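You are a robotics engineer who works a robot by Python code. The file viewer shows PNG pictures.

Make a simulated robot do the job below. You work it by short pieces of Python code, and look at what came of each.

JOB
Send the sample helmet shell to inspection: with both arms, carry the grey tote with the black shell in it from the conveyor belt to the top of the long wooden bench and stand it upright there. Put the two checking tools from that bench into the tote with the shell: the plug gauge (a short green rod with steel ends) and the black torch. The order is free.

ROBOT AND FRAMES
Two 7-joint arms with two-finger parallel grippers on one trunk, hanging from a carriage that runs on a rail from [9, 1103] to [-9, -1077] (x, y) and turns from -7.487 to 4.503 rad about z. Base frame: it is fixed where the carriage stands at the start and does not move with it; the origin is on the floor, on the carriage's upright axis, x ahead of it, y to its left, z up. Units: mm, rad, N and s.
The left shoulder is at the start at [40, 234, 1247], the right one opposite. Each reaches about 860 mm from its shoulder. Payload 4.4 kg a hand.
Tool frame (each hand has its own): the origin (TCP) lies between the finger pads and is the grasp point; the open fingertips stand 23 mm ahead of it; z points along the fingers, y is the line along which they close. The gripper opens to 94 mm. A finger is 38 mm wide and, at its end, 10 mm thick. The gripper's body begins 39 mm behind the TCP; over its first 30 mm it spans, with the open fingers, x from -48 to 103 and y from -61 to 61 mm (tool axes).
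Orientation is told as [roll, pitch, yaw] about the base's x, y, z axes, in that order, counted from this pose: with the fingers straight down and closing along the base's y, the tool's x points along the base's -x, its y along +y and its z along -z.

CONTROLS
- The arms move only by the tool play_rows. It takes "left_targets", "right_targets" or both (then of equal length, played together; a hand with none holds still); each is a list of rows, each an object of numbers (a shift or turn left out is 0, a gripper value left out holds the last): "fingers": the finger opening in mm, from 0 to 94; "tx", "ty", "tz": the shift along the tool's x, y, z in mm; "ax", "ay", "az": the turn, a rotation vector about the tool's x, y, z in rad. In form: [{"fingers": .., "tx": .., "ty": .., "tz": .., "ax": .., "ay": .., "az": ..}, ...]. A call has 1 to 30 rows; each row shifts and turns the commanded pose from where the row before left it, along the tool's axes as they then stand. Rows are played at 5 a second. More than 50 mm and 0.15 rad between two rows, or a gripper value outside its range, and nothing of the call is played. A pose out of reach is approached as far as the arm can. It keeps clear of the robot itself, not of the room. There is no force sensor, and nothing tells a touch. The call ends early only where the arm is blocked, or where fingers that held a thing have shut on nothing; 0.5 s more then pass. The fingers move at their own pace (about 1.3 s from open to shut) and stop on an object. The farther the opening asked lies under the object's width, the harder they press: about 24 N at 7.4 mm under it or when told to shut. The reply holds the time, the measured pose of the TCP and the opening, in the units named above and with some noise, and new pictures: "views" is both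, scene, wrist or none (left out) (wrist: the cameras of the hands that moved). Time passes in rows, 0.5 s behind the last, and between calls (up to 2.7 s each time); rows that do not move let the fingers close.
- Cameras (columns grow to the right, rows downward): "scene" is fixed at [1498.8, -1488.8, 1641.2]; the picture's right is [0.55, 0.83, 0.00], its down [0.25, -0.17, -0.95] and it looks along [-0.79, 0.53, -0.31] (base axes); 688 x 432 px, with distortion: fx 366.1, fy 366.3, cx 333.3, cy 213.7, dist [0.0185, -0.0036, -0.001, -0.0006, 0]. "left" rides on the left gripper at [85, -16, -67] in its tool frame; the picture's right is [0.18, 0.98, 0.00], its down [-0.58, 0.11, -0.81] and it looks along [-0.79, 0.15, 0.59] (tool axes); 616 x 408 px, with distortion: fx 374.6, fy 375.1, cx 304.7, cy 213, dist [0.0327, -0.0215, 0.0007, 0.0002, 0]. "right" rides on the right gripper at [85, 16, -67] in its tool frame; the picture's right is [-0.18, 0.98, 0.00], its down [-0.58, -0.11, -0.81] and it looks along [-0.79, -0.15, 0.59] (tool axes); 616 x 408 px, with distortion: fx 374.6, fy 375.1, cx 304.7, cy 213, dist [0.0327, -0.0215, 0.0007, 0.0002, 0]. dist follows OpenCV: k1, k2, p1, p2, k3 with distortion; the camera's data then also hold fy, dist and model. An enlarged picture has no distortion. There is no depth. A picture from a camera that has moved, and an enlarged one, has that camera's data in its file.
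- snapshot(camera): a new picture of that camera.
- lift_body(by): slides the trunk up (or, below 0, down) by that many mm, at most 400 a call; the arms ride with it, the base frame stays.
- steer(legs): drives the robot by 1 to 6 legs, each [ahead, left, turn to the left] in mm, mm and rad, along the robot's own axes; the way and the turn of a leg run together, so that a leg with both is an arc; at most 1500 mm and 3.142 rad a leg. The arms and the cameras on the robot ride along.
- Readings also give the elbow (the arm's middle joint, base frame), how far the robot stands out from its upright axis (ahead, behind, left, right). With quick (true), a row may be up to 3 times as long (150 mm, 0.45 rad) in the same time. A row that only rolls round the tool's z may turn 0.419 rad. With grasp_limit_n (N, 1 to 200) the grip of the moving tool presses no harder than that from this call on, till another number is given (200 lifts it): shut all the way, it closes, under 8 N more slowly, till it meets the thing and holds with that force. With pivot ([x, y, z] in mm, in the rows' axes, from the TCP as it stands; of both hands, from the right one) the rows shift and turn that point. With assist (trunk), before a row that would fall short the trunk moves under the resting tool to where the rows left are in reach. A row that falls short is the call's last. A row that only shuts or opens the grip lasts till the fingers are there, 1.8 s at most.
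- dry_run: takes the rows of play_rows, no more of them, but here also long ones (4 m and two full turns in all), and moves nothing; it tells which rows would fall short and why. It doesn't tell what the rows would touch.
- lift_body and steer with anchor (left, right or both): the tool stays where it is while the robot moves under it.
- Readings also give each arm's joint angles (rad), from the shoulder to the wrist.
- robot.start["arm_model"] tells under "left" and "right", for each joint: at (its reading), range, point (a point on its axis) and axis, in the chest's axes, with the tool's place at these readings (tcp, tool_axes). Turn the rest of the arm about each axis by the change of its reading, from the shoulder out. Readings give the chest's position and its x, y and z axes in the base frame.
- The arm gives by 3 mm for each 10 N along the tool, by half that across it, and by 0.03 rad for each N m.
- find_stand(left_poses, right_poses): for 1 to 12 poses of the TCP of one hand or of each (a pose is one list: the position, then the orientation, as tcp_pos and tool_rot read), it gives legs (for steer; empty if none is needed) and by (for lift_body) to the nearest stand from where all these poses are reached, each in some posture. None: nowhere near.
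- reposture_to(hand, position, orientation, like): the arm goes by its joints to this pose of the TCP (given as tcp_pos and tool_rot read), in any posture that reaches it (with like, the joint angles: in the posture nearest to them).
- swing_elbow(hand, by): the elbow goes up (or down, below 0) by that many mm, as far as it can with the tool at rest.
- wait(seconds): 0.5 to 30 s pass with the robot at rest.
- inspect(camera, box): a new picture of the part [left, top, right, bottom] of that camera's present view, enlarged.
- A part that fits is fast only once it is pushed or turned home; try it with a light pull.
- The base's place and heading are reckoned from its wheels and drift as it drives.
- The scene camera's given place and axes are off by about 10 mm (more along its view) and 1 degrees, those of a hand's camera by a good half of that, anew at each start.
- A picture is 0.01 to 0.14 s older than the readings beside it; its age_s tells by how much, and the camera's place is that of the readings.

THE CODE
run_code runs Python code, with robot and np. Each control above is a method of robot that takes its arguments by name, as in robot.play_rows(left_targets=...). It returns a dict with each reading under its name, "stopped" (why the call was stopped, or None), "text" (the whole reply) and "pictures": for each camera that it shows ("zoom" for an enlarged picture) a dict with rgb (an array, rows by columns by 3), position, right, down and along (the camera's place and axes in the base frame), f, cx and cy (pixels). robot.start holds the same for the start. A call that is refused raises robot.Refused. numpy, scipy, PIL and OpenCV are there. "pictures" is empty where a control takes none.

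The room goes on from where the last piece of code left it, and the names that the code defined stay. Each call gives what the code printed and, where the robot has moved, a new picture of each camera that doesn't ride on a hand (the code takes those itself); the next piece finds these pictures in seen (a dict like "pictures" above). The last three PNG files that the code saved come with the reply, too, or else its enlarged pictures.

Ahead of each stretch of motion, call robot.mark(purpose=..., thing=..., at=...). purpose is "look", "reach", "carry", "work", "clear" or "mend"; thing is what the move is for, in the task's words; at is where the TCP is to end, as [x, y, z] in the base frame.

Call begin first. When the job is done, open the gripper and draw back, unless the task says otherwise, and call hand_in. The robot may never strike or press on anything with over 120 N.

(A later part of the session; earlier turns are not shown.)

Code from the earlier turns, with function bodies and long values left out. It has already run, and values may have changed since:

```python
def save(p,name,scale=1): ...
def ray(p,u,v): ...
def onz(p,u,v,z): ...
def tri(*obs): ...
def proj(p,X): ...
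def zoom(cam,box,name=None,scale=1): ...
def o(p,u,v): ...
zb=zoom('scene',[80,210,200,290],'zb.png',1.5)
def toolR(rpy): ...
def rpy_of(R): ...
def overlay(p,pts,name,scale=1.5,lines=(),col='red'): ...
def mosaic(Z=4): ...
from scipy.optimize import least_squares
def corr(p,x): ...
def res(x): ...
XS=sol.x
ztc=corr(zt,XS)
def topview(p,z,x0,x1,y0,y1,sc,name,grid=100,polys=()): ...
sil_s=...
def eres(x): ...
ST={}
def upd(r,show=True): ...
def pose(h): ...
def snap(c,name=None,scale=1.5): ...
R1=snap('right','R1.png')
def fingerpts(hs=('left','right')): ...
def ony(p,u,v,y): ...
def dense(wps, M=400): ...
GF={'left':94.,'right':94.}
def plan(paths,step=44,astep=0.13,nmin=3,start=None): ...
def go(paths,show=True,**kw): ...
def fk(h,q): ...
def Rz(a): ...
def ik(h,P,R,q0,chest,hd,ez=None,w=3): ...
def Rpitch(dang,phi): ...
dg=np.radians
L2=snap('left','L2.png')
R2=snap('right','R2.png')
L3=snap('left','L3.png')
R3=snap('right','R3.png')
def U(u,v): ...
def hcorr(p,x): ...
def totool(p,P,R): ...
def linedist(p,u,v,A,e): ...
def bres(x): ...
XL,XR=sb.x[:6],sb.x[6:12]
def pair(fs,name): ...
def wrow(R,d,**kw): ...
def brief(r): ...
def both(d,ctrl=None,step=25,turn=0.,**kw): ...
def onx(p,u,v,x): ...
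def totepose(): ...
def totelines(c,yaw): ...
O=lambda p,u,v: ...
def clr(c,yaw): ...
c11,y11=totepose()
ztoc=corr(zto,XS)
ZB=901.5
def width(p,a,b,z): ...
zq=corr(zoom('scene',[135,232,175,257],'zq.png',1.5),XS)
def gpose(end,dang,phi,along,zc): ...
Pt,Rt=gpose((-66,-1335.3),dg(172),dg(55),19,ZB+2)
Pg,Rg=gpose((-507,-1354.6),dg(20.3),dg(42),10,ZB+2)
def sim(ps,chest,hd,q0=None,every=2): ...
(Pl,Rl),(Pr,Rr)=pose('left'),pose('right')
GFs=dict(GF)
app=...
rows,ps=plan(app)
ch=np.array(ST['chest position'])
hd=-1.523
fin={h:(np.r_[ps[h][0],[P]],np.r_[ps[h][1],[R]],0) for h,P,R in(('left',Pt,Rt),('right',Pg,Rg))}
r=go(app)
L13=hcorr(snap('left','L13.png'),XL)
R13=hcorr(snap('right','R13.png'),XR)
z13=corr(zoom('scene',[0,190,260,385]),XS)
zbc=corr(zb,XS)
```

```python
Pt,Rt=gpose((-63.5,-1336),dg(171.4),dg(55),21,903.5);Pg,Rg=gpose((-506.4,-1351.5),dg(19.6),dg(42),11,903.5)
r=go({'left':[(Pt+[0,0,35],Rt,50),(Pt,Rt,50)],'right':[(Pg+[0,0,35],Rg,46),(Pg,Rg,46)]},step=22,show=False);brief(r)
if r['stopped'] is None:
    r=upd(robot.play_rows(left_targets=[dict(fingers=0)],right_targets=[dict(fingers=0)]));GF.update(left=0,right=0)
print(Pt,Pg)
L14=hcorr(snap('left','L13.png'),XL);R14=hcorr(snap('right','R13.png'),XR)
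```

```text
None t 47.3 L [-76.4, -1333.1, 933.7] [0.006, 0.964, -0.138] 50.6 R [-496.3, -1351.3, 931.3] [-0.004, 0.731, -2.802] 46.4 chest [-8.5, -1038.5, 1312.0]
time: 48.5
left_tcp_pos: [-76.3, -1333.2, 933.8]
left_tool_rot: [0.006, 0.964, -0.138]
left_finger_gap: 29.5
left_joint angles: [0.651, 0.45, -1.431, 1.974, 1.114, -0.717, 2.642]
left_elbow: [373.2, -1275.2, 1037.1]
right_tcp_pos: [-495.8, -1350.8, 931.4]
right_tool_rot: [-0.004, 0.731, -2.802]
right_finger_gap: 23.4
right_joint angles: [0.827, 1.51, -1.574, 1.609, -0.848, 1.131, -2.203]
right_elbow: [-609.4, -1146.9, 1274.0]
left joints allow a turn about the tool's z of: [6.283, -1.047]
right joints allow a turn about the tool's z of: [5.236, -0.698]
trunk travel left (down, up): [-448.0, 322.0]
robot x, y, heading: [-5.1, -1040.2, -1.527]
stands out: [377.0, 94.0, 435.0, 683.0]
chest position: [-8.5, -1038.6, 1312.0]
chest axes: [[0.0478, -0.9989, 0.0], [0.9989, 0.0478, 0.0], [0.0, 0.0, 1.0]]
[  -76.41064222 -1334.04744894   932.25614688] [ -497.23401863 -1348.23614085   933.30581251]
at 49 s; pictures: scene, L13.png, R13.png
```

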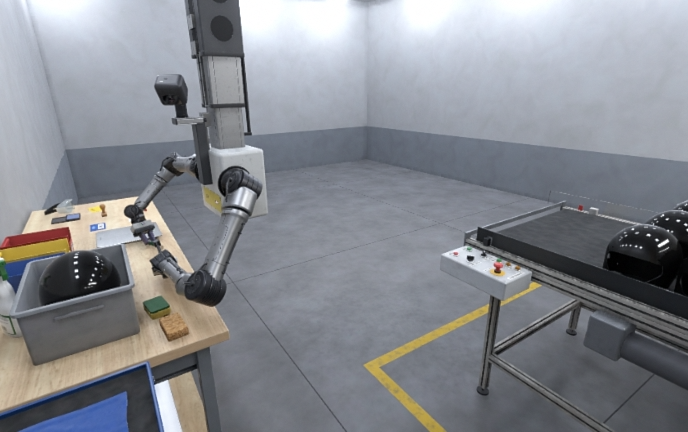

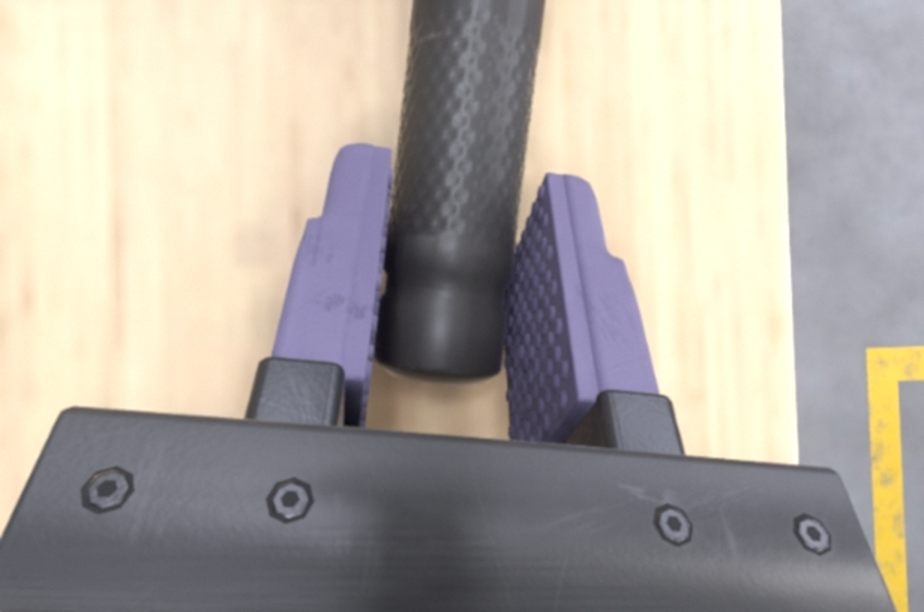

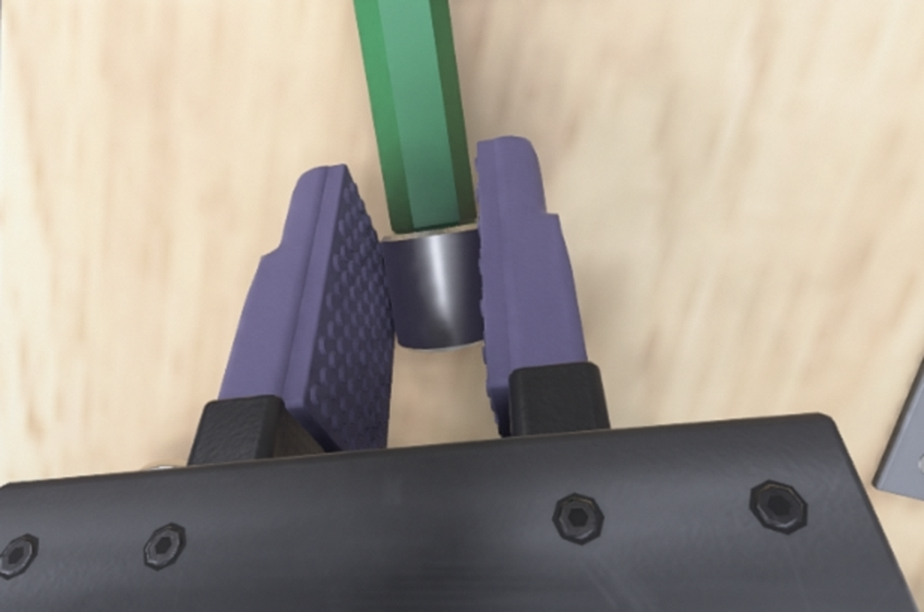

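```python
def T(x,y,z): return c11+Rz(y11)@np.array([x,y,z],float)
dvec=lambda a:np.array([np.cos(a),np.sin(a),0])
PlE=T(141,-95,-26);RlE=Rpitch(dg(82)+y11,dg(-12));PrE=T(-143,-92,-30);RrE=Rpitch(dg(92)+y11,0)
lift={'left':[(Pt+[0,0,80],Rpitch(dg(171.4),dg(28)),0),(Pt+dvec(dg(171.4))*15+[0,0,140],Rpitch(dg(165),dg(0)),0)],
      'right':[(Pg+[0,0,60],Rpitch(dg(19.6),dg(21)),0),(Pg+dvec(dg(19.6))*25+[0,0,110],Rpitch(dg(25),dg(0)),0)]}
rows,ps=plan(lift,step=25,astep=0.11)
qq=sim(ps,ch,hd,every=3)
d=robot.dry_run(**rows);print(d['text'])
if 'short' not in d['text']:
    robot.mark(purpose='carry',thing='black torch and plug gauge',at=[float(x) for x in PlE])
    r=go(lift,step=25,astep=0.11)
    L15=hcorr(snap('left','L13.png'),XL);R15=hcorr(snap('right','R13.png'),XR)
    z15=corr(zoom('scene',[90,180,230,285],'z9.png',1.5),XS)
```

```text
left
   3 [  -77. -1333.   970.] [ 0.76  0.39 -1.43  2.08  0.98 -1.02  2.9 ] 0.0 el [  353. -1309.  1055.] wr [   30. -1350.  1090.]
   6 [  -81. -1333.  1016.] [ 0.75  0.21 -1.28  2.12  0.94 -1.58  2.98] 0.0 el [  290. -1324.  1046.] wr [  -15. -1344.  1163.]
   9 [  -88. -1332.  1057.] [ 0.8   0.03 -1.23  2.06  0.94 -1.99  2.98] 10.3 el [  222. -1342.  1057.] wr [  -66. -1342.  1213.]
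   10 [  -90. -1332.  1067.] [ 0.88  0.01 -1.28  2.02  1.   -1.99  2.98] 23.6 el [  217. -1361.  1080.] wr [  -79. -1347.  1219.]
   11 [  -91. -1332.  1072.] [ 0.92  0.01 -1.3   2.    1.04 -1.99  2.98] 29.5 el [  214. -1371.  1093.] wr [  -85. -1350.  1222.]
right
   3 [ -495. -1349.   960.] [ 0.87  1.6  -1.53  1.77 -1.06  1.07 -2.01] 0.0 el [ -615. -1123.  1298.] wr [ -576. -1378.  1098.]
   6 [ -490. -1346.   997.] [ 0.9   1.69 -1.46  1.99 -1.37  1.05 -1.74] 0.0 el [ -616. -1097.  1322.] wr [ -538. -1364.  1151.]
   9 [ -479. -1342.  1031.] [ 0.92  1.75 -1.4   2.18 -1.66  1.12 -1.49] 0.0 el [ -616. -1081.  1337.] wr [ -493. -1347.  1192.]
   11 [ -474. -1340.  1043.] [ 0.93  1.76 -1.38  2.26 -1.77  1.16 -1.41] 0.0 el [ -615. -1078.  1340.] wr [ -474. -1340.  1205.]
left hand would fall short: row 10, 11 (row 10: joint 6, 7 at its end (1 is at the shoulder); short by 12.0 mm and 0.087 rad; another posture of the arm reaches the last pose; with assist the robot looks for a place from which the rows are in reach)
at 49 s; pictures: scene
```

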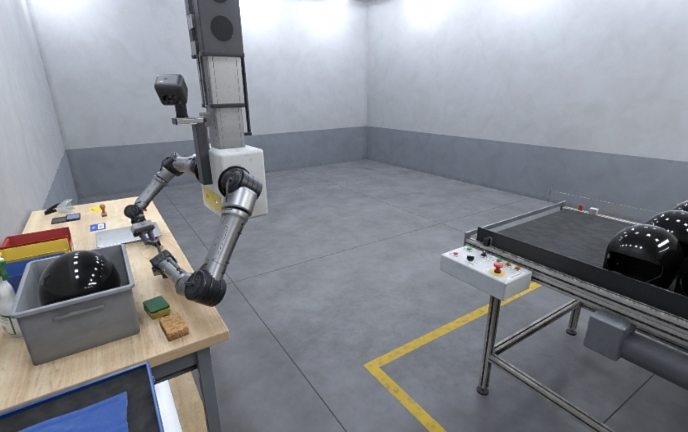

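```python
lift={'left':[(Pt+[5,0,80],Rpitch(dg(168),dg(38)),0),(np.array([-10,-1335,1070.]),Rpitch(dg(145),dg(22)),0)],
      'right':[(Pg+[0,0,65],Rpitch(dg(19.6),dg(24)),0),(np.array([-455,-1385,1050.]),Rpitch(dg(35),dg(5)),0)]}
rows,ps=plan(lift,step=25,astep=0.11)
qq=sim(ps,ch,hd,every=4)
print(robot.dry_run(**rows)['text'])
st1={h:(ps[h][0][-1],ps[h][1][-1]) for h in ps}
over={'left':[([110,-1345,1280],Rpitch(dg(115),dg(8)),0),([250,-1480,1290],Rpitch(dg(90),0),0),(T(150,-90,175),Rpitch(dg(84),0),0)],
      'right':[([-380,-1480,1230],Rpitch(dg(60),0),0),([-200,-1650,1260],Rpitch(dg(85),0),0),(T(-145,-85,160),RrE,0)]}
rows2,ps2=plan(over,start=st1,step=36)
qq2=sim(ps2,ch,hd,q0=qq)
st2={h:(ps2[h][0][-1],ps2[h][1][-1]) for h in ps}
rows3,ps3=plan({'left':[(PlE,RlE,0)],'right':[(PrE,RrE,0)]},start=st2,step=30)
qq3=sim(ps3,ch,hd,q0=qq2,every=3)
```

```text
left
   4 [  -58. -1334.  1005.] [ 0.88  0.41 -1.44  2.14  1.13 -1.1   2.82] 0.0 el [  363. -1336.  1089.] wr [   40. -1361.  1131.]
   8 [  -15. -1335.  1065.] [ 1.13  0.4  -1.45  2.22  1.38 -1.39  2.7 ] 0.0 el [  362. -1383.  1161.] wr [   39. -1369.  1214.]
   9 [  -10. -1335.  1070.] [ 1.15  0.41 -1.45  2.22  1.4  -1.42  2.67] 0.0 el [  362. -1386.  1168.] wr [   40. -1370.  1220.]
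right
   4 [ -487. -1358.   993.] [ 0.91  1.64 -1.47  1.9  -1.24  1.1  -1.86] 0.0 el [ -616. -1112.  1311.] wr [ -549. -1383.  1140.]
   8 [ -459. -1382.  1046.] [ 0.99  1.63 -1.35  2.12 -1.61  1.25 -1.62] 0.0 el [ -615. -1117.  1313.] wr [ -474. -1392.  1206.]
   9 [ -455. -1385.  1050.] [ 1.    1.62 -1.34  2.14 -1.64  1.28 -1.61] 0.0 el [ -615. -1120.  1311.] wr [ -467. -1393.  1211.]
every row is in reach
left
   2 [   12. -1338.  1106.] [ 1.23  0.44 -1.4   2.27  1.51 -1.48  2.6 ] 0.0 el [  375. -1392.  1197.] wr [   54. -1372.  1259.]
   4 [   53. -1351.  1161.] [ 1.34  0.51 -1.31  2.29  1.68 -1.59  2.42] 0.0 el [  401. -1391.  1242.] wr [   83. -1382.  1317.]
   6 [   95. -1374.  1205.] [ 1.43  0.6  -1.24  2.27  1.8  -1.71  2.17] 0.0 el [  429. -1380.  1275.] wr [  115. -1399.  1364.]
   8 [  135. -1406.  1237.] [ 1.48  0.67 -1.19  2.19  1.84 -1.81  1.89] 0.0 el [  452. -1366.  1295.] wr [  147. -1426.  1397.]
   10 [  172. -1448.  1257.] [ 1.51  0.72 -1.16  2.07  1.8  -1.89  1.59] 0.0 el [  467. -1355.  1305.] wr [  179. -1462.  1419.]
   12 [  205. -1500.  1268.] [ 1.53  0.73 -1.17  1.91  1.72 -1.94  1.28] 0.0 el [  470. -1353.  1311.] wr [  208. -1508.  1430.]
   14 [  231. -1562.  1270.] [ 1.55  0.69 -1.19  1.68  1.62 -1.94  0.97] 0.0 el [  459. -1361.  1316.] wr [  232. -1566.  1432.]
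   16 [  248. -1630.  1264.] [ 1.57  0.6  -1.24  1.39  1.52 -1.9   0.68] 0.0 el [  431. -1381.  1322.] wr [  248. -1631.  1426.]
   18 [  254. -1693.  1256.] [ 1.6   0.46 -1.28  1.05  1.44 -1.85  0.43] 0.0 el [  385. -1406.  1332.] wr [  254. -1693.  1418.]
   19 [  255. -1707.  1254.] [ 1.61  0.42 -1.29  0.96  1.43 -1.83  0.37] 0.0 el [  371. -1412.  1335.] wr [  255. -1707.  1416.]
right
   2 [ -440. -1403.  1081.] [ 1.06  1.58 -1.28  2.15 -1.62  1.39 -1.64] 0.0 el [ -614. -1134.  1306.] wr [ -450. -1410.  1243.]
   4 [ -408. -1440.  1130.] [ 1.17  1.45 -1.2   2.13 -1.58  1.57 -1.69] 0.0 el [ -605. -1180.  1292.] wr [ -414. -1445.  1292.]
   6 [ -367. -1481.  1170.] [ 1.27  1.27 -1.16  2.05 -1.56  1.72 -1.73] 0.0 el [ -583. -1241.  1283.] wr [ -371. -1485.  1332.]
   8 [ -321. -1524.  1201.] [ 1.36  1.08 -1.16  1.94 -1.56  1.82 -1.8 ] 0.0 el [ -547. -1303.  1283.] wr [ -323. -1526.  1363.]
   10 [ -269. -1567.  1223.] [ 1.44  0.89 -1.17  1.79 -1.58  1.87 -1.88] 0.0 el [ -501. -1358.  1289.] wr [ -270. -1568.  1385.]
   12 [ -214. -1608.  1237.] [ 1.49  0.71 -1.2   1.62 -1.61  1.89 -1.99] 0.0 el [ -447. -1402.  1298.] wr [ -214. -1609.  1399.]
   14 [ -155. -1646.  1244.] [ 1.53  0.52 -1.23  1.42 -1.65  1.88 -2.11] 0.0 el [ -385. -1435.  1309.] wr [ -155. -1647.  1406.]
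   16 [  -98. -1676.  1244.] [ 1.56  0.34 -1.26  1.2  -1.69  1.85 -2.22] 0.0 el [ -322. -1455.  1319.] wr [  -98. -1676.  1406.]
   18 [  -50. -1695.  1240.] [ 1.58  0.2  -1.29  1.01 -1.71  1.82 -2.31] 0.0 el [ -267. -1462.  1325.] wr [  -50. -1695.  1402.]
   19 [  -40. -1698.  1239.] [ 1.59  0.17 -1.29  0.97 -1.72  1.81 -2.33] 0.0 el [ -255. -1463.  1327.] wr [  -40. -1698.  1401.]
left
   3 [  252. -1708.  1194.] [ 1.51  0.47 -1.3   1.07  1.38 -1.7   0.4 ] 0.0 el [  387. -1405.  1300.] wr [  253. -1698.  1355.]
   6 [  248. -1710.  1112.] [ 1.38  0.51 -1.32  1.14  1.3  -1.51  0.42] 0.0 el [  399. -1395.  1256.] wr [  252. -1687.  1273.]
   9 [  246. -1712.  1053.] [ 1.29  0.51 -1.34  1.15  1.23 -1.36  0.42] 0.0 el [  400. -1388.  1225.] wr [  251. -1679.  1211.]
right
   3 [  -40. -1700.  1182.] [ 1.51  0.18 -1.32  0.99 -1.76  1.74 -2.32] 0.0 el [ -259. -1463.  1296.] wr [  -40. -1700.  1344.]
   6 [  -39. -1703.  1105.] [ 1.41  0.17 -1.36  0.97 -1.81  1.63 -2.34] 0.0 el [ -256. -1459.  1256.] wr [  -39. -1703.  1267.]
   9 [  -38. -1705.  1049.] [ 1.33  0.15 -1.39  0.9  -1.85  1.54 -2.38] 0.0 el [ -247. -1454.  1229.] wr [  -38. -1705.  1211.]
at 49 s; pictures: scene
```

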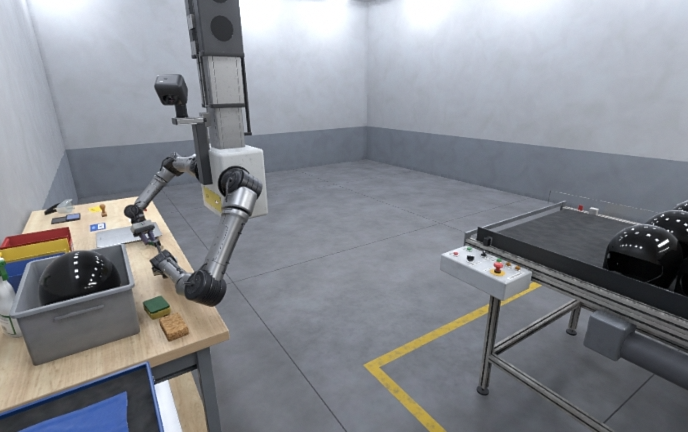

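```python
robot.mark(purpose='carry',thing='black torch and plug gauge',at=[float(x) for x in PlE])
r=go(lift,step=25,astep=0.11)
L15=hcorr(snap('left','L13.png'),XL);R15=hcorr(snap('right','R13.png'),XR)
z15=corr(zoom('scene',[90,180,230,285],'z9.png',1.5),XS)
```

```text
time: 50.8
left_tcp_pos: [-11.2, -1335.5, 1069.9]
left_tool_rot: [-0.003, 0.379, -0.616]
left_finger_gap: 29.5
left_joint angles: [1.145, 0.401, -1.443, 2.224, 1.395, -1.428, 2.676]
left_elbow: [359.5, -1387.2, 1165.1]
right_tcp_pos: [-455.6, -1383.1, 1052.9]
right_tool_rot: [0.004, 0.092, -2.533]
right_finger_gap: 23.4
right_joint angles: [1.094, 1.632, -1.424, 2.15, -1.637, 1.278, -1.616]
right_elbow: [-615.8, -1117.7, 1312.5]
left joints allow a turn about the tool's z of: [5.585, -0.349]
right joints allow a turn about the tool's z of: [4.538, -1.396]
trunk travel left (down, up): [-448.0, 322.0]
robot x, y, heading: [-5.1, -1040.2, -1.527]
stands out: [439.0, 94.0, 418.0, 678.0]
chest position: [-8.3, -1038.4, 1311.5]
chest axes: [[0.0478, -0.9989, -0.0002], [0.9989, 0.0478, 0.0002], [-0.0002, -0.0002, 1.0]]
at 51 s; pictures: scene, L13.png, R13.png, z9.png
```

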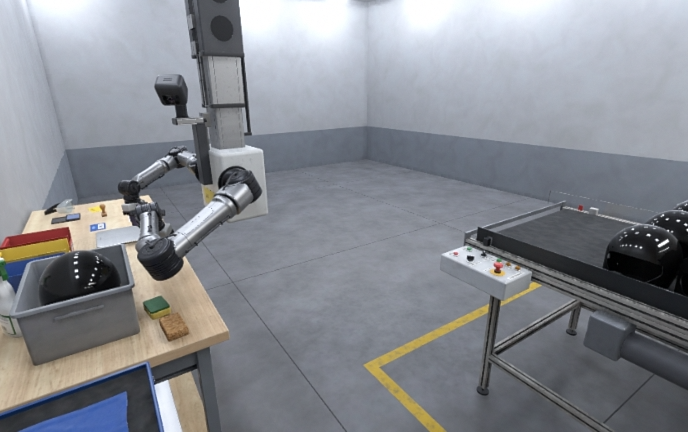

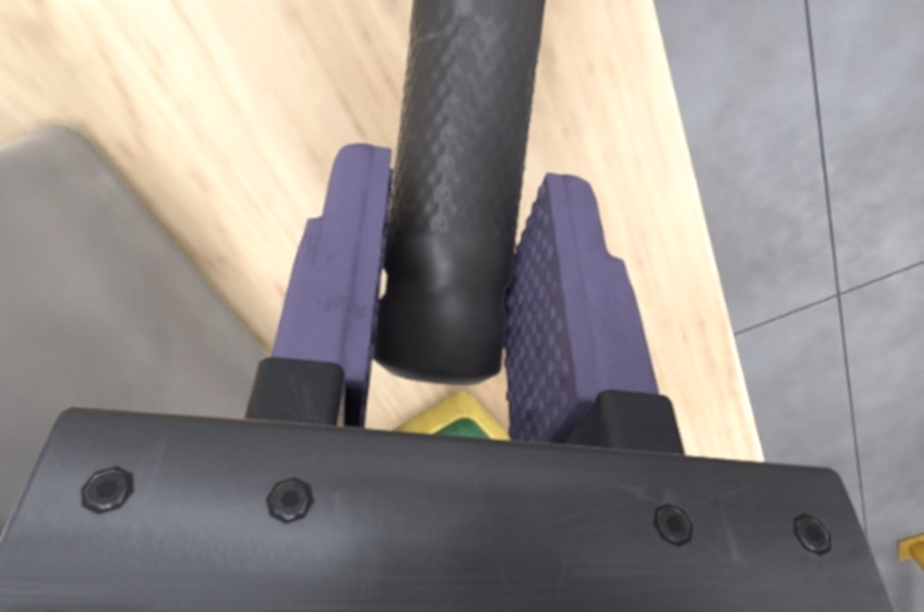

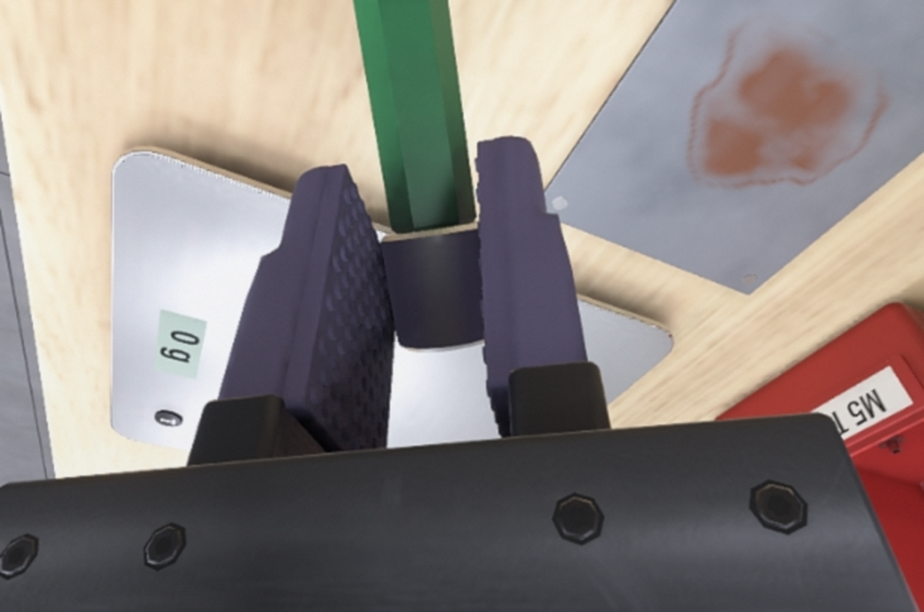

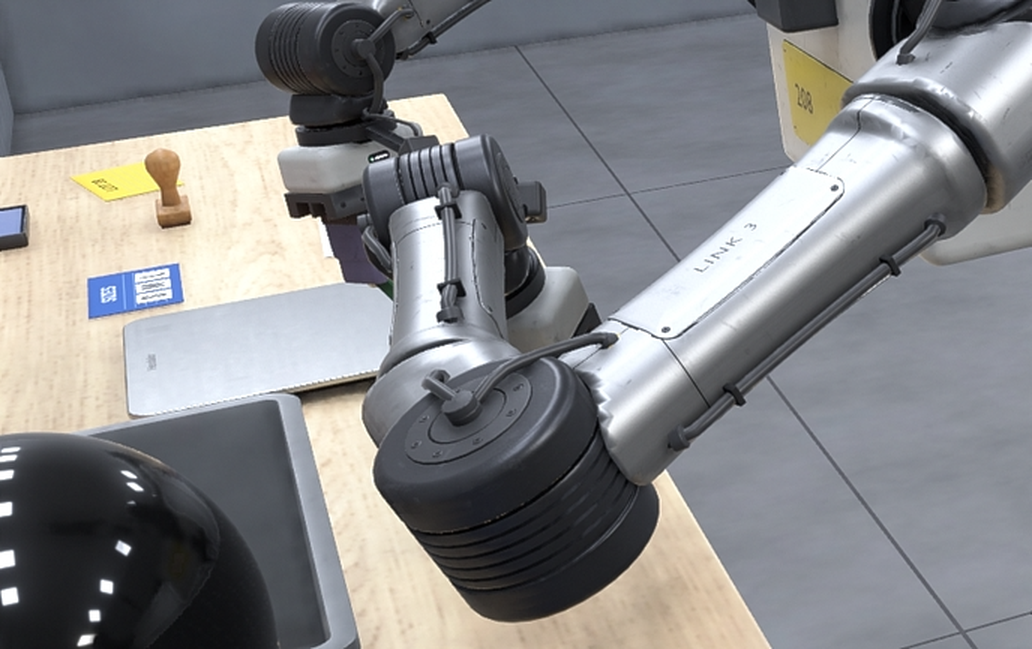

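```python
over={'left':[([110,-1345,1280],Rpitch(dg(115),dg(8)),0),([250,-1480,1290],Rpitch(dg(90),0),0),(T(146,-92,172),Rpitch(dg(83),dg(-5)),0)],
      'right':[([-380,-1480,1230],Rpitch(dg(60),0),0),([-200,-1650,1260],Rpitch(dg(85),0),0),(T(-145,-90,140),Rpitch(dg(96),0),0)]}
rows,ps=plan(over,step=36)
d=robot.dry_run(**rows);print(d['text'])
if 'short' not in d['text']:
    r=go(over,step=36)
    L16=hcorr(snap('left'),XL);R16=hcorr(snap('right'),XR)
    overlay(L16,[],'L13.png',lines=totelines(c11,y11)[:1]);overlay(R16,[],'R13.png',lines=totelines(c11,y11)[:1])
    z16=corr(zoom('scene',[0,180,200,340],'z9.png',1.5),XS)
```

```text
every row is in reach
time: 55.0
left_tcp_pos: [252.2, -1708.4, 1248.3]
left_tool_rot: [-0.003, -0.083, -1.692]
left_finger_gap: 29.5
left_joint angles: [1.665, 0.482, -1.433, 1.058, 1.522, -1.691, 0.407]
left_elbow: [389.2, -1404.7, 1345.5]
right_tcp_pos: [-40.6, -1704.7, 1215.6]
right_tool_rot: [-0.001, 0.001, -1.467]
right_finger_gap: 23.4
right_joint angles: [1.628, 0.171, -1.452, 0.949, -1.6, 1.71, -2.419]
right_elbow: [-255.9, -1463.3, 1334.0]
left joints allow a turn about the tool's z of: [3.316, -2.618]
right joints allow a turn about the tool's z of: [5.411, -0.524]
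trunk travel left (down, up): [-448.0, 322.0]
robot x, y, heading: [-5.1, -1040.2, -1.527]
stands out: [728.0, 94.0, 455.0, 343.0]
chest position: [-9.1, -1036.9, 1308.4]
chest axes: [[0.0478, -0.9989, -0.0003], [0.9989, 0.0478, 0.0001], [0.0, -0.0003, 1.0]]
at 55 s; pictures: scene, L13.png, R13.png, z9.png
```

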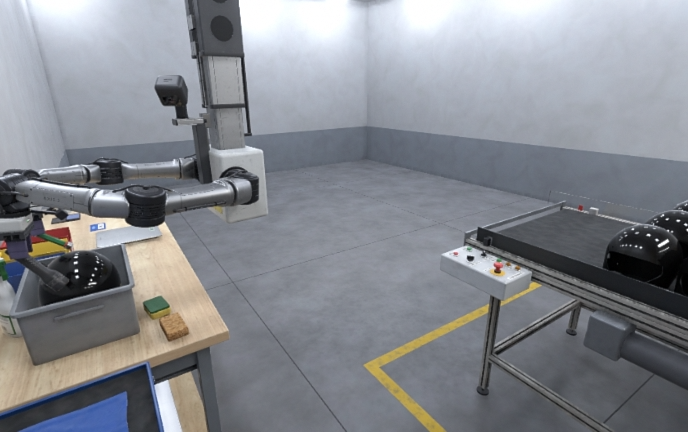

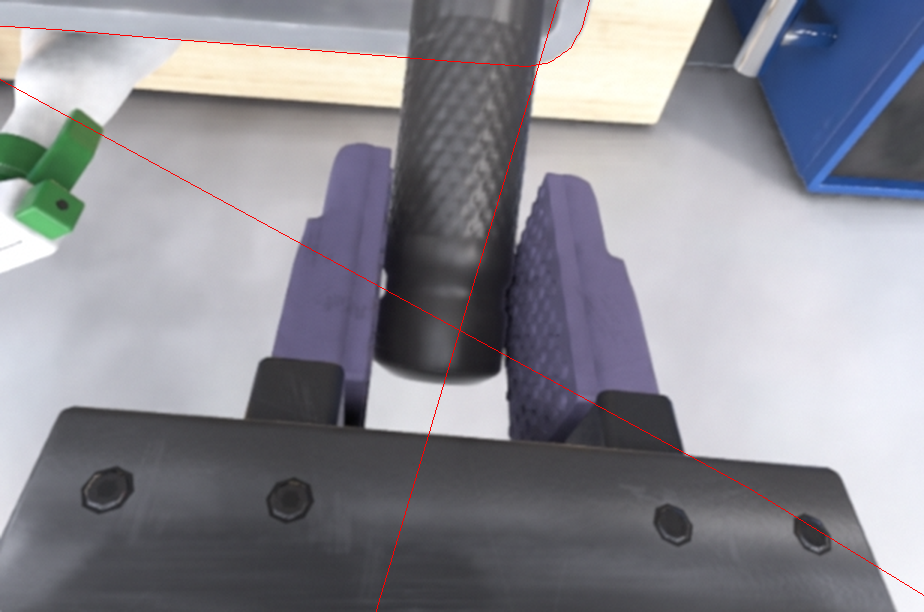

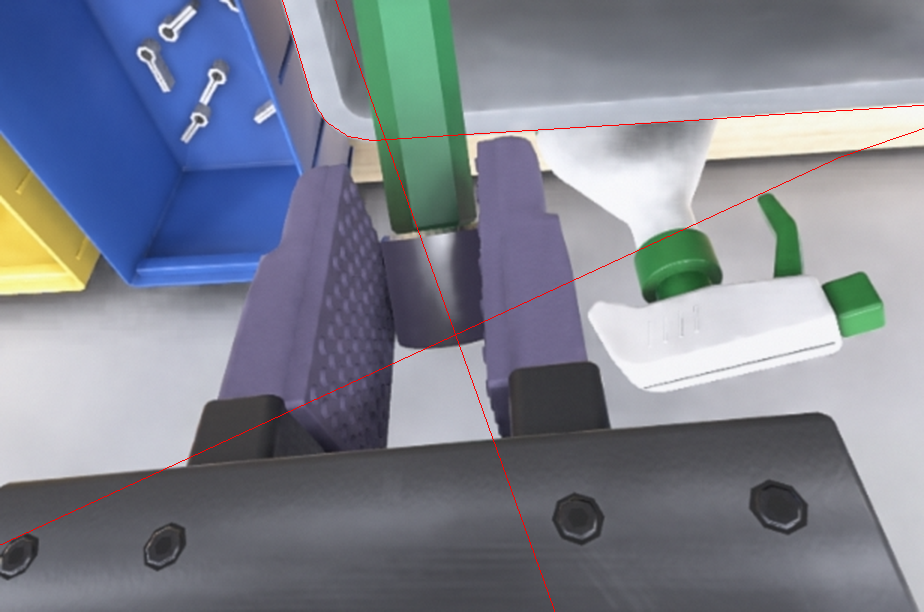

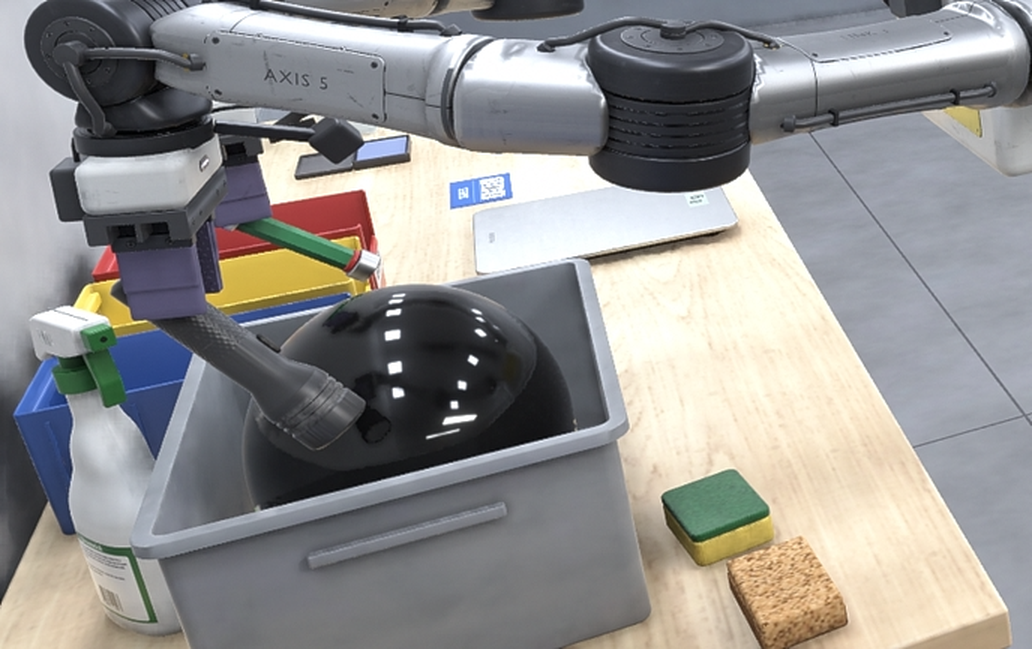

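```python
def intool(h,p,u,v):
    P,R=pose(h);o_,d=ray(p,u,v);o_=R.T@(o_-P);d=R.T@d;return o_-d*o_[1]/d[1]
print('torch head corners',intool('left',z16,*U(366,402)).round(),intool('left',z16,*U(316,450)).round(),'tail',intool('left',z16,*U(112,290)).round())
print('gauge end',intool('right',z16,*U(380,259)).round(),intool('right',z16,*U(362,282)).round())
T0=np.array([707.5,506.5,1051.6]);Y0=-0.009
sil=[(hcorr(L3,XL),T0,Y0,[(208,5),(217,90),(207,185),(170,275),(100,360),(20,435)]),
(hcorr(R3,XR),T0,Y0,[(890,5),(825,120),(775,230),(765,295),(800,360),(900,435)]),
(hcorr(L2,XL),T0,Y0,[(290,3),(262,60),(215,110),(100,158),(10,168)]),
(hcorr(R2,XR),T0,Y0,[(663,30),(690,78),(750,118),(830,147),(915,158)]),
(hcorr(R1,XR),T0,Y0,[(152,5),(162,90),(200,165),(280,222),(380,238),(470,218),(545,150),(580,70),(584,10)]),
(ztc,T0,Y0,sil_s),(z16,c11,y11,[(243,450),(252,500),(330,303),(410,284),(490,300),(550,355),(575,415)])]
rays=[]
for p,c,yw,uvs in sil:
    for uv in uvs:
        o_,d=ray(p,*U(*uv));rays.append((Rz(yw).T@(o_-c),Rz(yw).T@d))
def eres(x):
    r=[]
    for o_,d in rays:
        o2=(o_-x[:3])/x[3:6];d2=d/x[3:6];d2/=np.linalg.norm(d2);r.append((np.linalg.norm(o2-(o2@d2)*d2)-1)*120)
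    return np.array(r)
# bring the conveyor views into the bench-side tote frame (long axis = x)
n7=len(sil[-1][3]);Q=Rz(-np.pi/2)
rays=[(Q@a,Q@b) for a,b in rays[:-n7]]+rays[-n7:]
e=least_squares(eres,[0,0,-50,128,110,116]);print(e.x.round(),eres(e.x).round(0))
```

```text
torch head corners [ 95.  -0. 112.] [ 61.   0. 144.] tail [-32.   0.   8.]
gauge end [84.  0. 85.] [ 67.   0. 103.]
[  5.   2. -33. 129. 109. 100.] [ 11.   8.   4.   0.  -4.  -5. -20. -14.  -3.   3.   4.  -0.   1.  -0.  -1.  -3.  -3.   5.   7.   3.   1.  -1.   0.   0.   4.   5.   2.   2.  -4.  -5.  -4.
   1.  -1.  -3.  -3.  -1.   0.   0.  -0.  -3.  -5.  -6.  -5.  -2.   1.   7.   8.   4.  -1.  -4.   8.]
at 55 s; pictures: none, as the robot has not moved
```

```python
rr=[r_ for i,r_ in enumerate(rays) if i not in(6,7,8)]
def feats(n):
    x,y,z=n[...,0],n[...,1],n[...,2]
    return np.stack([np.ones_like(x),x,y,z,x*x-y*y,3*z*z-1,x*z,z*(x*x-y*y),z*(5*z*z-3),x*(5*z*z-1),x*(x*x-3*y*y)],-1)
HC=np.array([0,0,-55.])
def hd_(P,w):
    v=P-HC;r_=np.linalg.norm(v,axis=-1);return r_-feats(v/r_[...,None])@w
RP=np.array([o_+d*((HC-o_)@d+np.linspace(-60,60,61))[:,None] for o_,d in rr])
hres=lambda w:np.r_[hd_(RP,w).min(1),w[1:]/np.r_[[10]*6,[3]*4]]
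HW=least_squares(hres,np.r_[120,np.zeros(10)]).x;print(HW.round(1),hres(HW).round(0))
def boxpts(x0,x1,y0,y1,z0,z1,n=5):
    g=np.array(np.meshgrid(np.linspace(x0,x1,n),np.linspace(y0,y1,2*n),np.linspace(z0,z1,n))).reshape(3,-1).T;return g
def cyl(a,b,r_):
    a=np.array(a,float);b=np.array(b,float);e_=(b-a)/np.linalg.norm(b-a);u=np.array([0,1.,0]);v=np.cross(e_,u)
    return np.array([a+(b-a)*t+r_*(np.cos(p)*u+np.sin(p)*v) for t in np.linspace(0,1,6) for p in np.linspace(0,2*np.pi,16,endpoint=False)])
def body(h,g):
    cy=-16 if h=='left' else 16
    return np.r_[boxpts(-19,19,-g/2-10,g/2+10,0,23),boxpts(-19,19,-g/2-18,g/2+18,-39,0),boxpts(-21,21,-52,52,-58,-38),boxpts(-27,27,-58,58,-90,-60),boxpts(-48,-21,-22,22,-80,-46),boxpts(78,108,cy-15,cy+15,-90,-62)]
TOOL={'left':np.r_[cyl((-20,0,-1),(45,0,85),15),cyl((54,0,96),(78,0,128),22.5)],'right':cyl((-20,0,7),(76,0,94),12)}
def wall_clear(P):
    q=np.abs(P[:,:2])-(np.array([188,138])-8+np.minimum(P[:,2:3],0)*0.025)
    sd=8-(np.linalg.norm(np.maximum(q,0),axis=1)+np.minimum(q.max(1),0))
    hz=np.maximum(sd,-sd-12)
    return np.where(P[:,2]>0,np.hypot(np.maximum(hz,0),P[:,2]),hz)
def clear(h,x,g):
    R=Rpitch(dg(x[3]),dg(-x[4]));Bp=body(h,g)@R.T+x[:3];Tp=TOOL[h]@R.T+x[:3]
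    return np.array([hd_(Bp,HW).min(),wall_clear(Bp).min(),hd_(Tp,HW).min(),wall_clear(Tp).min(),Tp[:,2].min()+173.5])
from scipy.optimize import minimize
best={}
for h,x0_,g,zfix in(('left',[145,-100,-22,88,10],38,None),('right',[-147,-100,-30,90,0],32,-29)):
    def f(x):
        c=clear(h,x,g);m=min(c[0]-2,c[1],c[2],c[3])
        return -m+(abs(c[4]-2) if zfix is None else abs(x[2]-zfix)+0.1*abs(x[4]))
    so=min((minimize(f,np.array(x0_)+np.random.randn(5)*2,method='Nelder-Mead') for _ in range(5)),key=lambda a:a.fun);best[h]=so.x
    print(h,so.x.round(1),clear(h,so.x,g).round(1))
    for dz in(20,40,60,80,100,130,160): print('   ',dz,clear(h,so.x+[0,0,dz,0,0],ST[h+'_finger_gap']).round(1),clear(h,so.x+[np.sign(so.x[0])*6,0,dz,0,0],ST[h+'_finger_gap']).round(1))
```

```text
[126.6  -0.2   0.3  -9.4   9.6   5.3  -0.1   2.1  -1.5  -1.6   0.4] [-0.  0.  0.  0. -1. -0. -2.  1. -2.  0.  1.  2.  1. -0. -0.  3.  1. -1. -2. -0. -0.  2.  1.  1.  5.  1. -0. -1. -1.  1. -0. -0. -0.  0.  0.  0. -1. -2. -1.
 -2. -2.  1. -1.  2. -1. -1. -0.  1. -0.  0. -1.  1.  1. -0.  1. -1. -1.  0.]
left [142.5 -96.8 -24.9  90.1   5.4] [ 9.9  7.9 13.   7.9  2. ]
    20 [18.7 12.6  6.1  8.4 22. ] [22.8  6.6 11.3  8.4 22. ]
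    40 [24.7 18.4  1.  13.3 42. ] [29.  14.6  6.5 13.3 42. ]
    60 [32.2 23.2 -3.3 20.7 62. ] [36.4 18.1  2.4 14.7 62. ]
    80 [41.9 36.8 -6.7 21.2 82. ] [45.8 33.8 -0.9 15.2 82. ]
    100 [ 53.3  54.5  -7.9  21.7 102. ] [ 57.   52.5  -2.1  15.7 102. ]
    130 [ 73.   83.   -4.1  22.4 132. ] [ 76.3  81.7   1.5  16.4 132. ]
    160 [ 95.  112.3   6.4  23.2 162. ] [ 98.  111.3  11.5  17.2 162. ]
right [-143.4  -97.7  -29.    92.4   -0. ] [11.   9.  16.9 11.2 41.6]
    20 [20.7 13.9 12.5 11.7 61.6] [24.3  7.9 18.4 11.7 61.6]
    40 [27.  17.9  9.2 12.2 81.6] [31.6 13.7 15.  12.2 81.6]
    60 [ 33.2  21.9   7.6  19.5 101.6] [ 37.7  18.   13.5  19.5 101.6]
    80 [ 41.5  34.7   8.3  28.3 121.6] [ 45.8  32.3  14.1  22.3 121.6]
    100 [ 51.7  52.2  11.2  28.8 141.6] [ 55.7  50.6  17.   22.8 141.6]
    130 [ 70.   80.6  20.2  30.2 171.6] [ 73.6  79.7  25.7  24.4 171.6]
    160 [ 91.1 109.9  33.8  45.2 201.6] [ 94.3 109.2  38.8  41.  201.6]
at 55 s; pictures: none, as the robot has not moved
```

```python
RP_=lambda a,b:Rpitch(dg(a)+y11,dg(-b))
down={'left':[(T(156,-98,105),RP_(85,12),0),(T(154,-98,20),RP_(87,11),0),(T(143,-97,-26),RP_(90,5.5),0)],
      'right':[(T(-150,-97,85),RP_(94,0),0),(T(-149,-97,25),RP_(93,0),0),(T(-144,-97,-30),RP_(92,0),0)]}
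rows,ps=plan(down,step=20)
mins=[]
for h,(P,R,F) in ps.items():
    cs=[]
    for p_,R_ in zip(P,R):
        Rl_=Rz(-y11)@R_;x=np.r_[Rz(-y11)@(p_-c11),np.degrees(np.arctan2(Rl_[1,0],Rl_[0,0])),-np.degrees(np.arcsin(Rl_[2,0]))]
        cs.append(clear(h,x,ST[h+'_finger_gap']))
    print(h,np.min(cs,0).round(1));mins.append(np.min(cs,0)[:4].min())
d=robot.dry_run(**rows);print(d['text'])
if min(mins)>5 and 'short' not in d['text']:
    r=go(down,step=20);print(T(143,-97,-26),T(-144,-97,-30))
    L17=hcorr(snap('left','L13.png'),XL);R17=hcorr(snap('right','R13.png'),XR)
    z17=corr(zoom('scene',[0,200,200,370]),XS);overlay(z17,[],'z9.png',scale=2,lines=totelines(c11,y11)[:1])
```

```text
left [10.1  7.7  9.   7.3  0.9]
right [10.7  8.  12.6 11.8 40.6]
every row is in reach
time: 57.8
left_tcp_pos: [247.9, -1716.3, 1054.2]
left_tool_rot: [0.0, -0.095, -1.584]
left_finger_gap: 29.5
left_joint angles: [1.377, 0.457, -1.478, 1.025, 1.374, -1.401, 0.511]
left_elbow: [382.4, -1401.6, 1248.7]
right_tcp_pos: [-40.6, -1711.0, 1048.1]
right_tool_rot: [0.0, -0.003, -1.546]
right_finger_gap: 23.4
right_joint angles: [1.4, 0.147, -1.538, 0.878, -1.709, 1.466, -2.382]
right_elbow: [-246.6, -1462.2, 1249.4]
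left joints allow a turn about the tool's z of: [3.491, -2.443]
right joints allow a turn about the tool's z of: [5.411, -0.524]
trunk travel left (down, up): [-448.0, 322.0]
robot x, y, heading: [-5.1, -1040.2, -1.527]
stands out: [733.0, 94.0, 445.0, 330.0]
chest position: [-8.1, -1037.3, 1310.3]
chest axes: [[0.0478, -0.9989, -0.0002], [0.9989, 0.0478, -0.0001], [0.0001, -0.0002, 1.0]]
[  247.53341653 -1713.84148238  1052.55      ] [  -39.44257569 -1710.12935512  1048.55      ]
at 58 s; pictures: scene, L13.png, R13.png, z9.png
```

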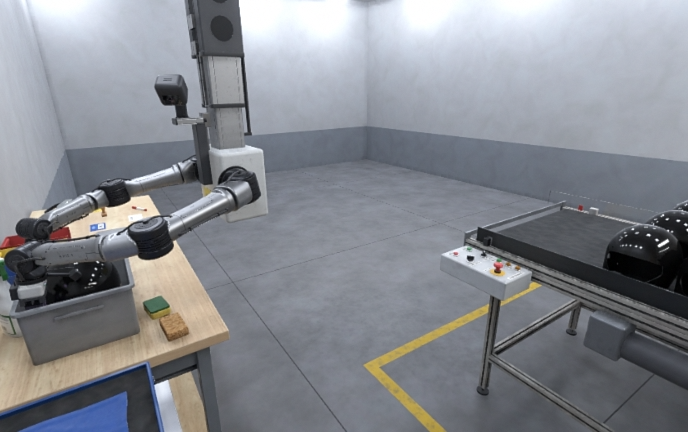

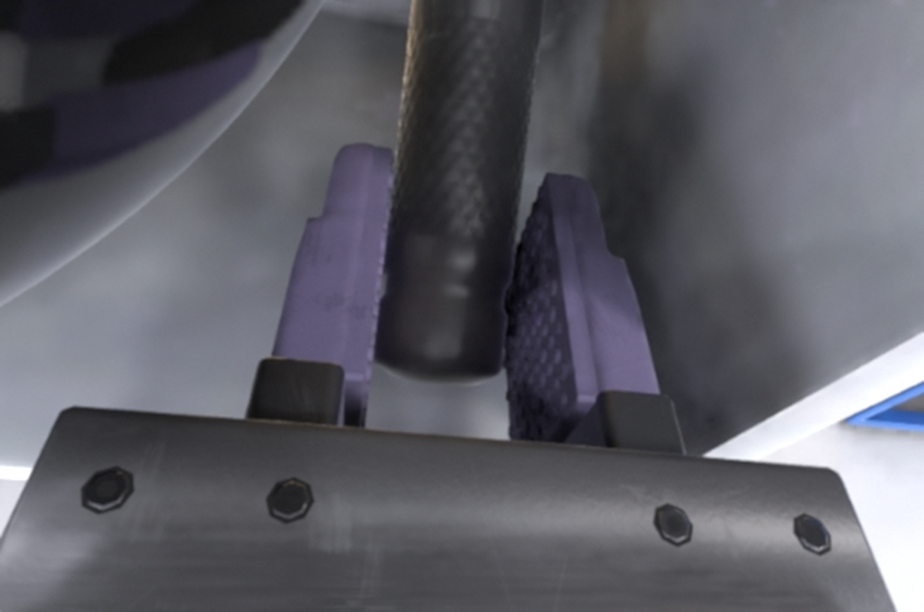

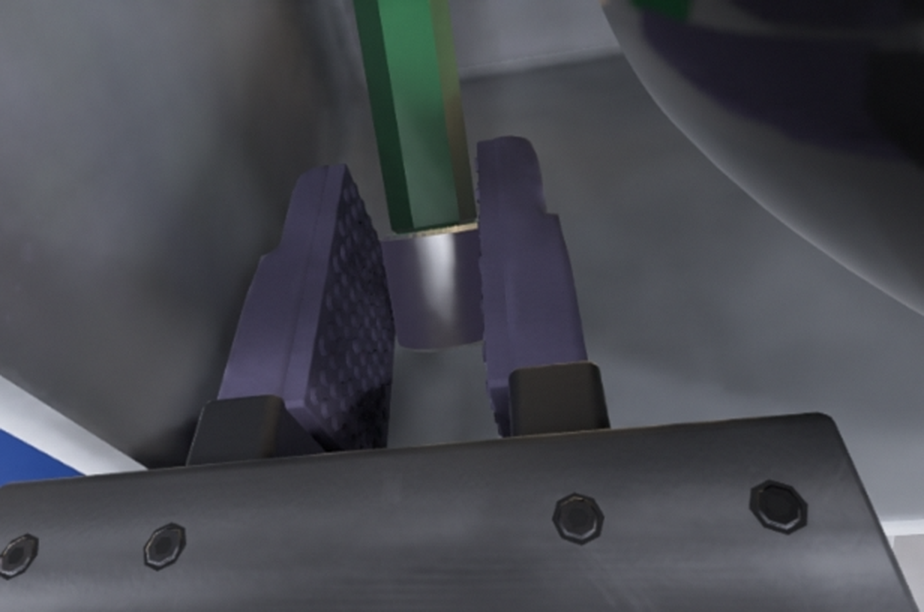

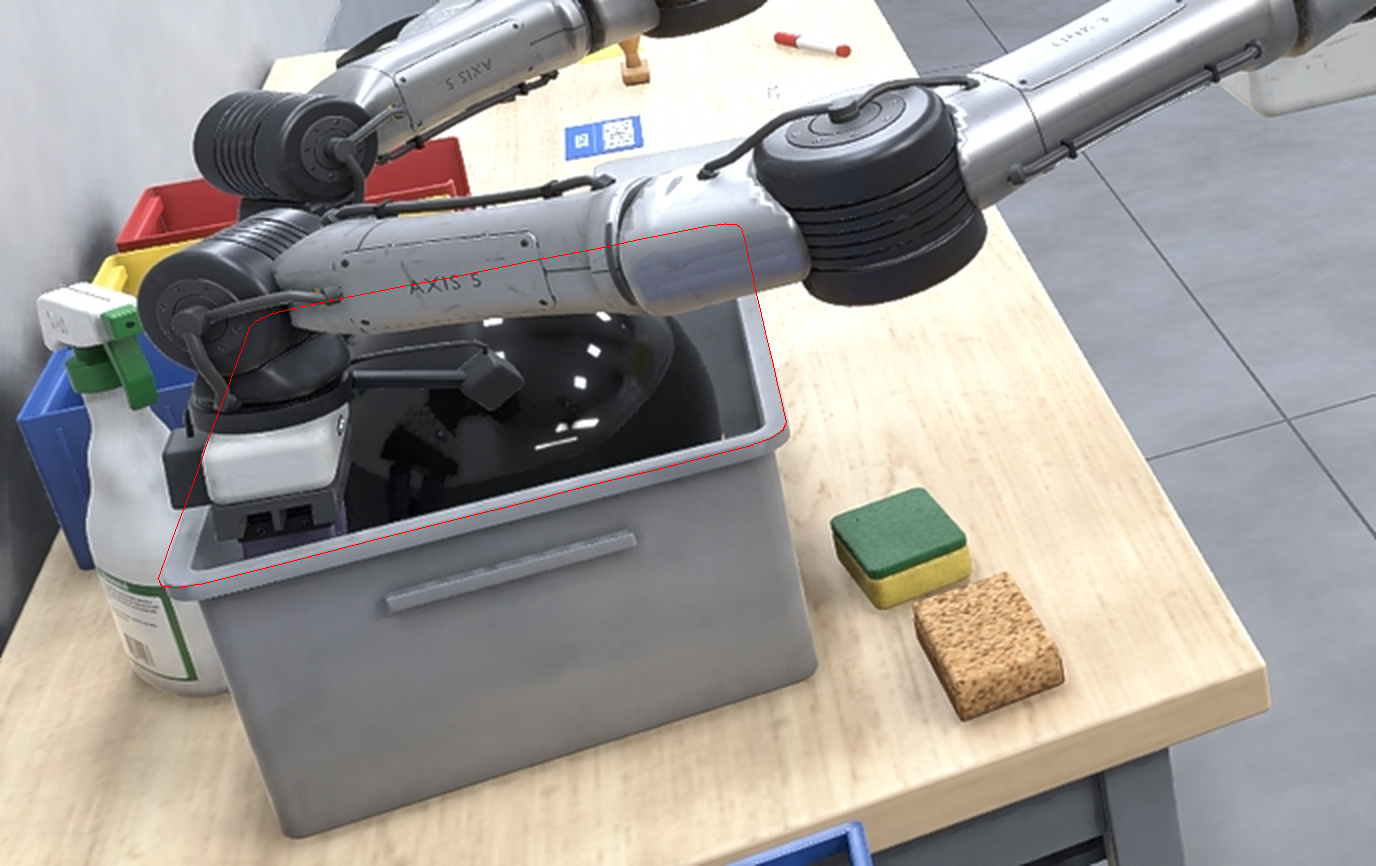

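```python
r=upd(robot.play_rows(left_targets=[dict(fingers=39)]+[dict(tz=0)]*3,right_targets=[dict(fingers=0)]+[dict(tz=0)]*3,grasp_limit_n=3),False);brief(r);GF['left']=39
L18=hcorr(snap('left','L13.png'),XL);R18=hcorr(snap('right','R13.png'),XR)
```

```text
None t 59.1 L [247.8, -1716.0, 1054.2] [0.0, -0.095, -1.584] 39.6 R [-40.3, -1710.9, 1048.4] [-0.007, 0.004, -1.547] 23.5 chest [-8.0, -1037.4, 1310.3]
at 59 s; pictures: scene, L13.png, R13.png
```

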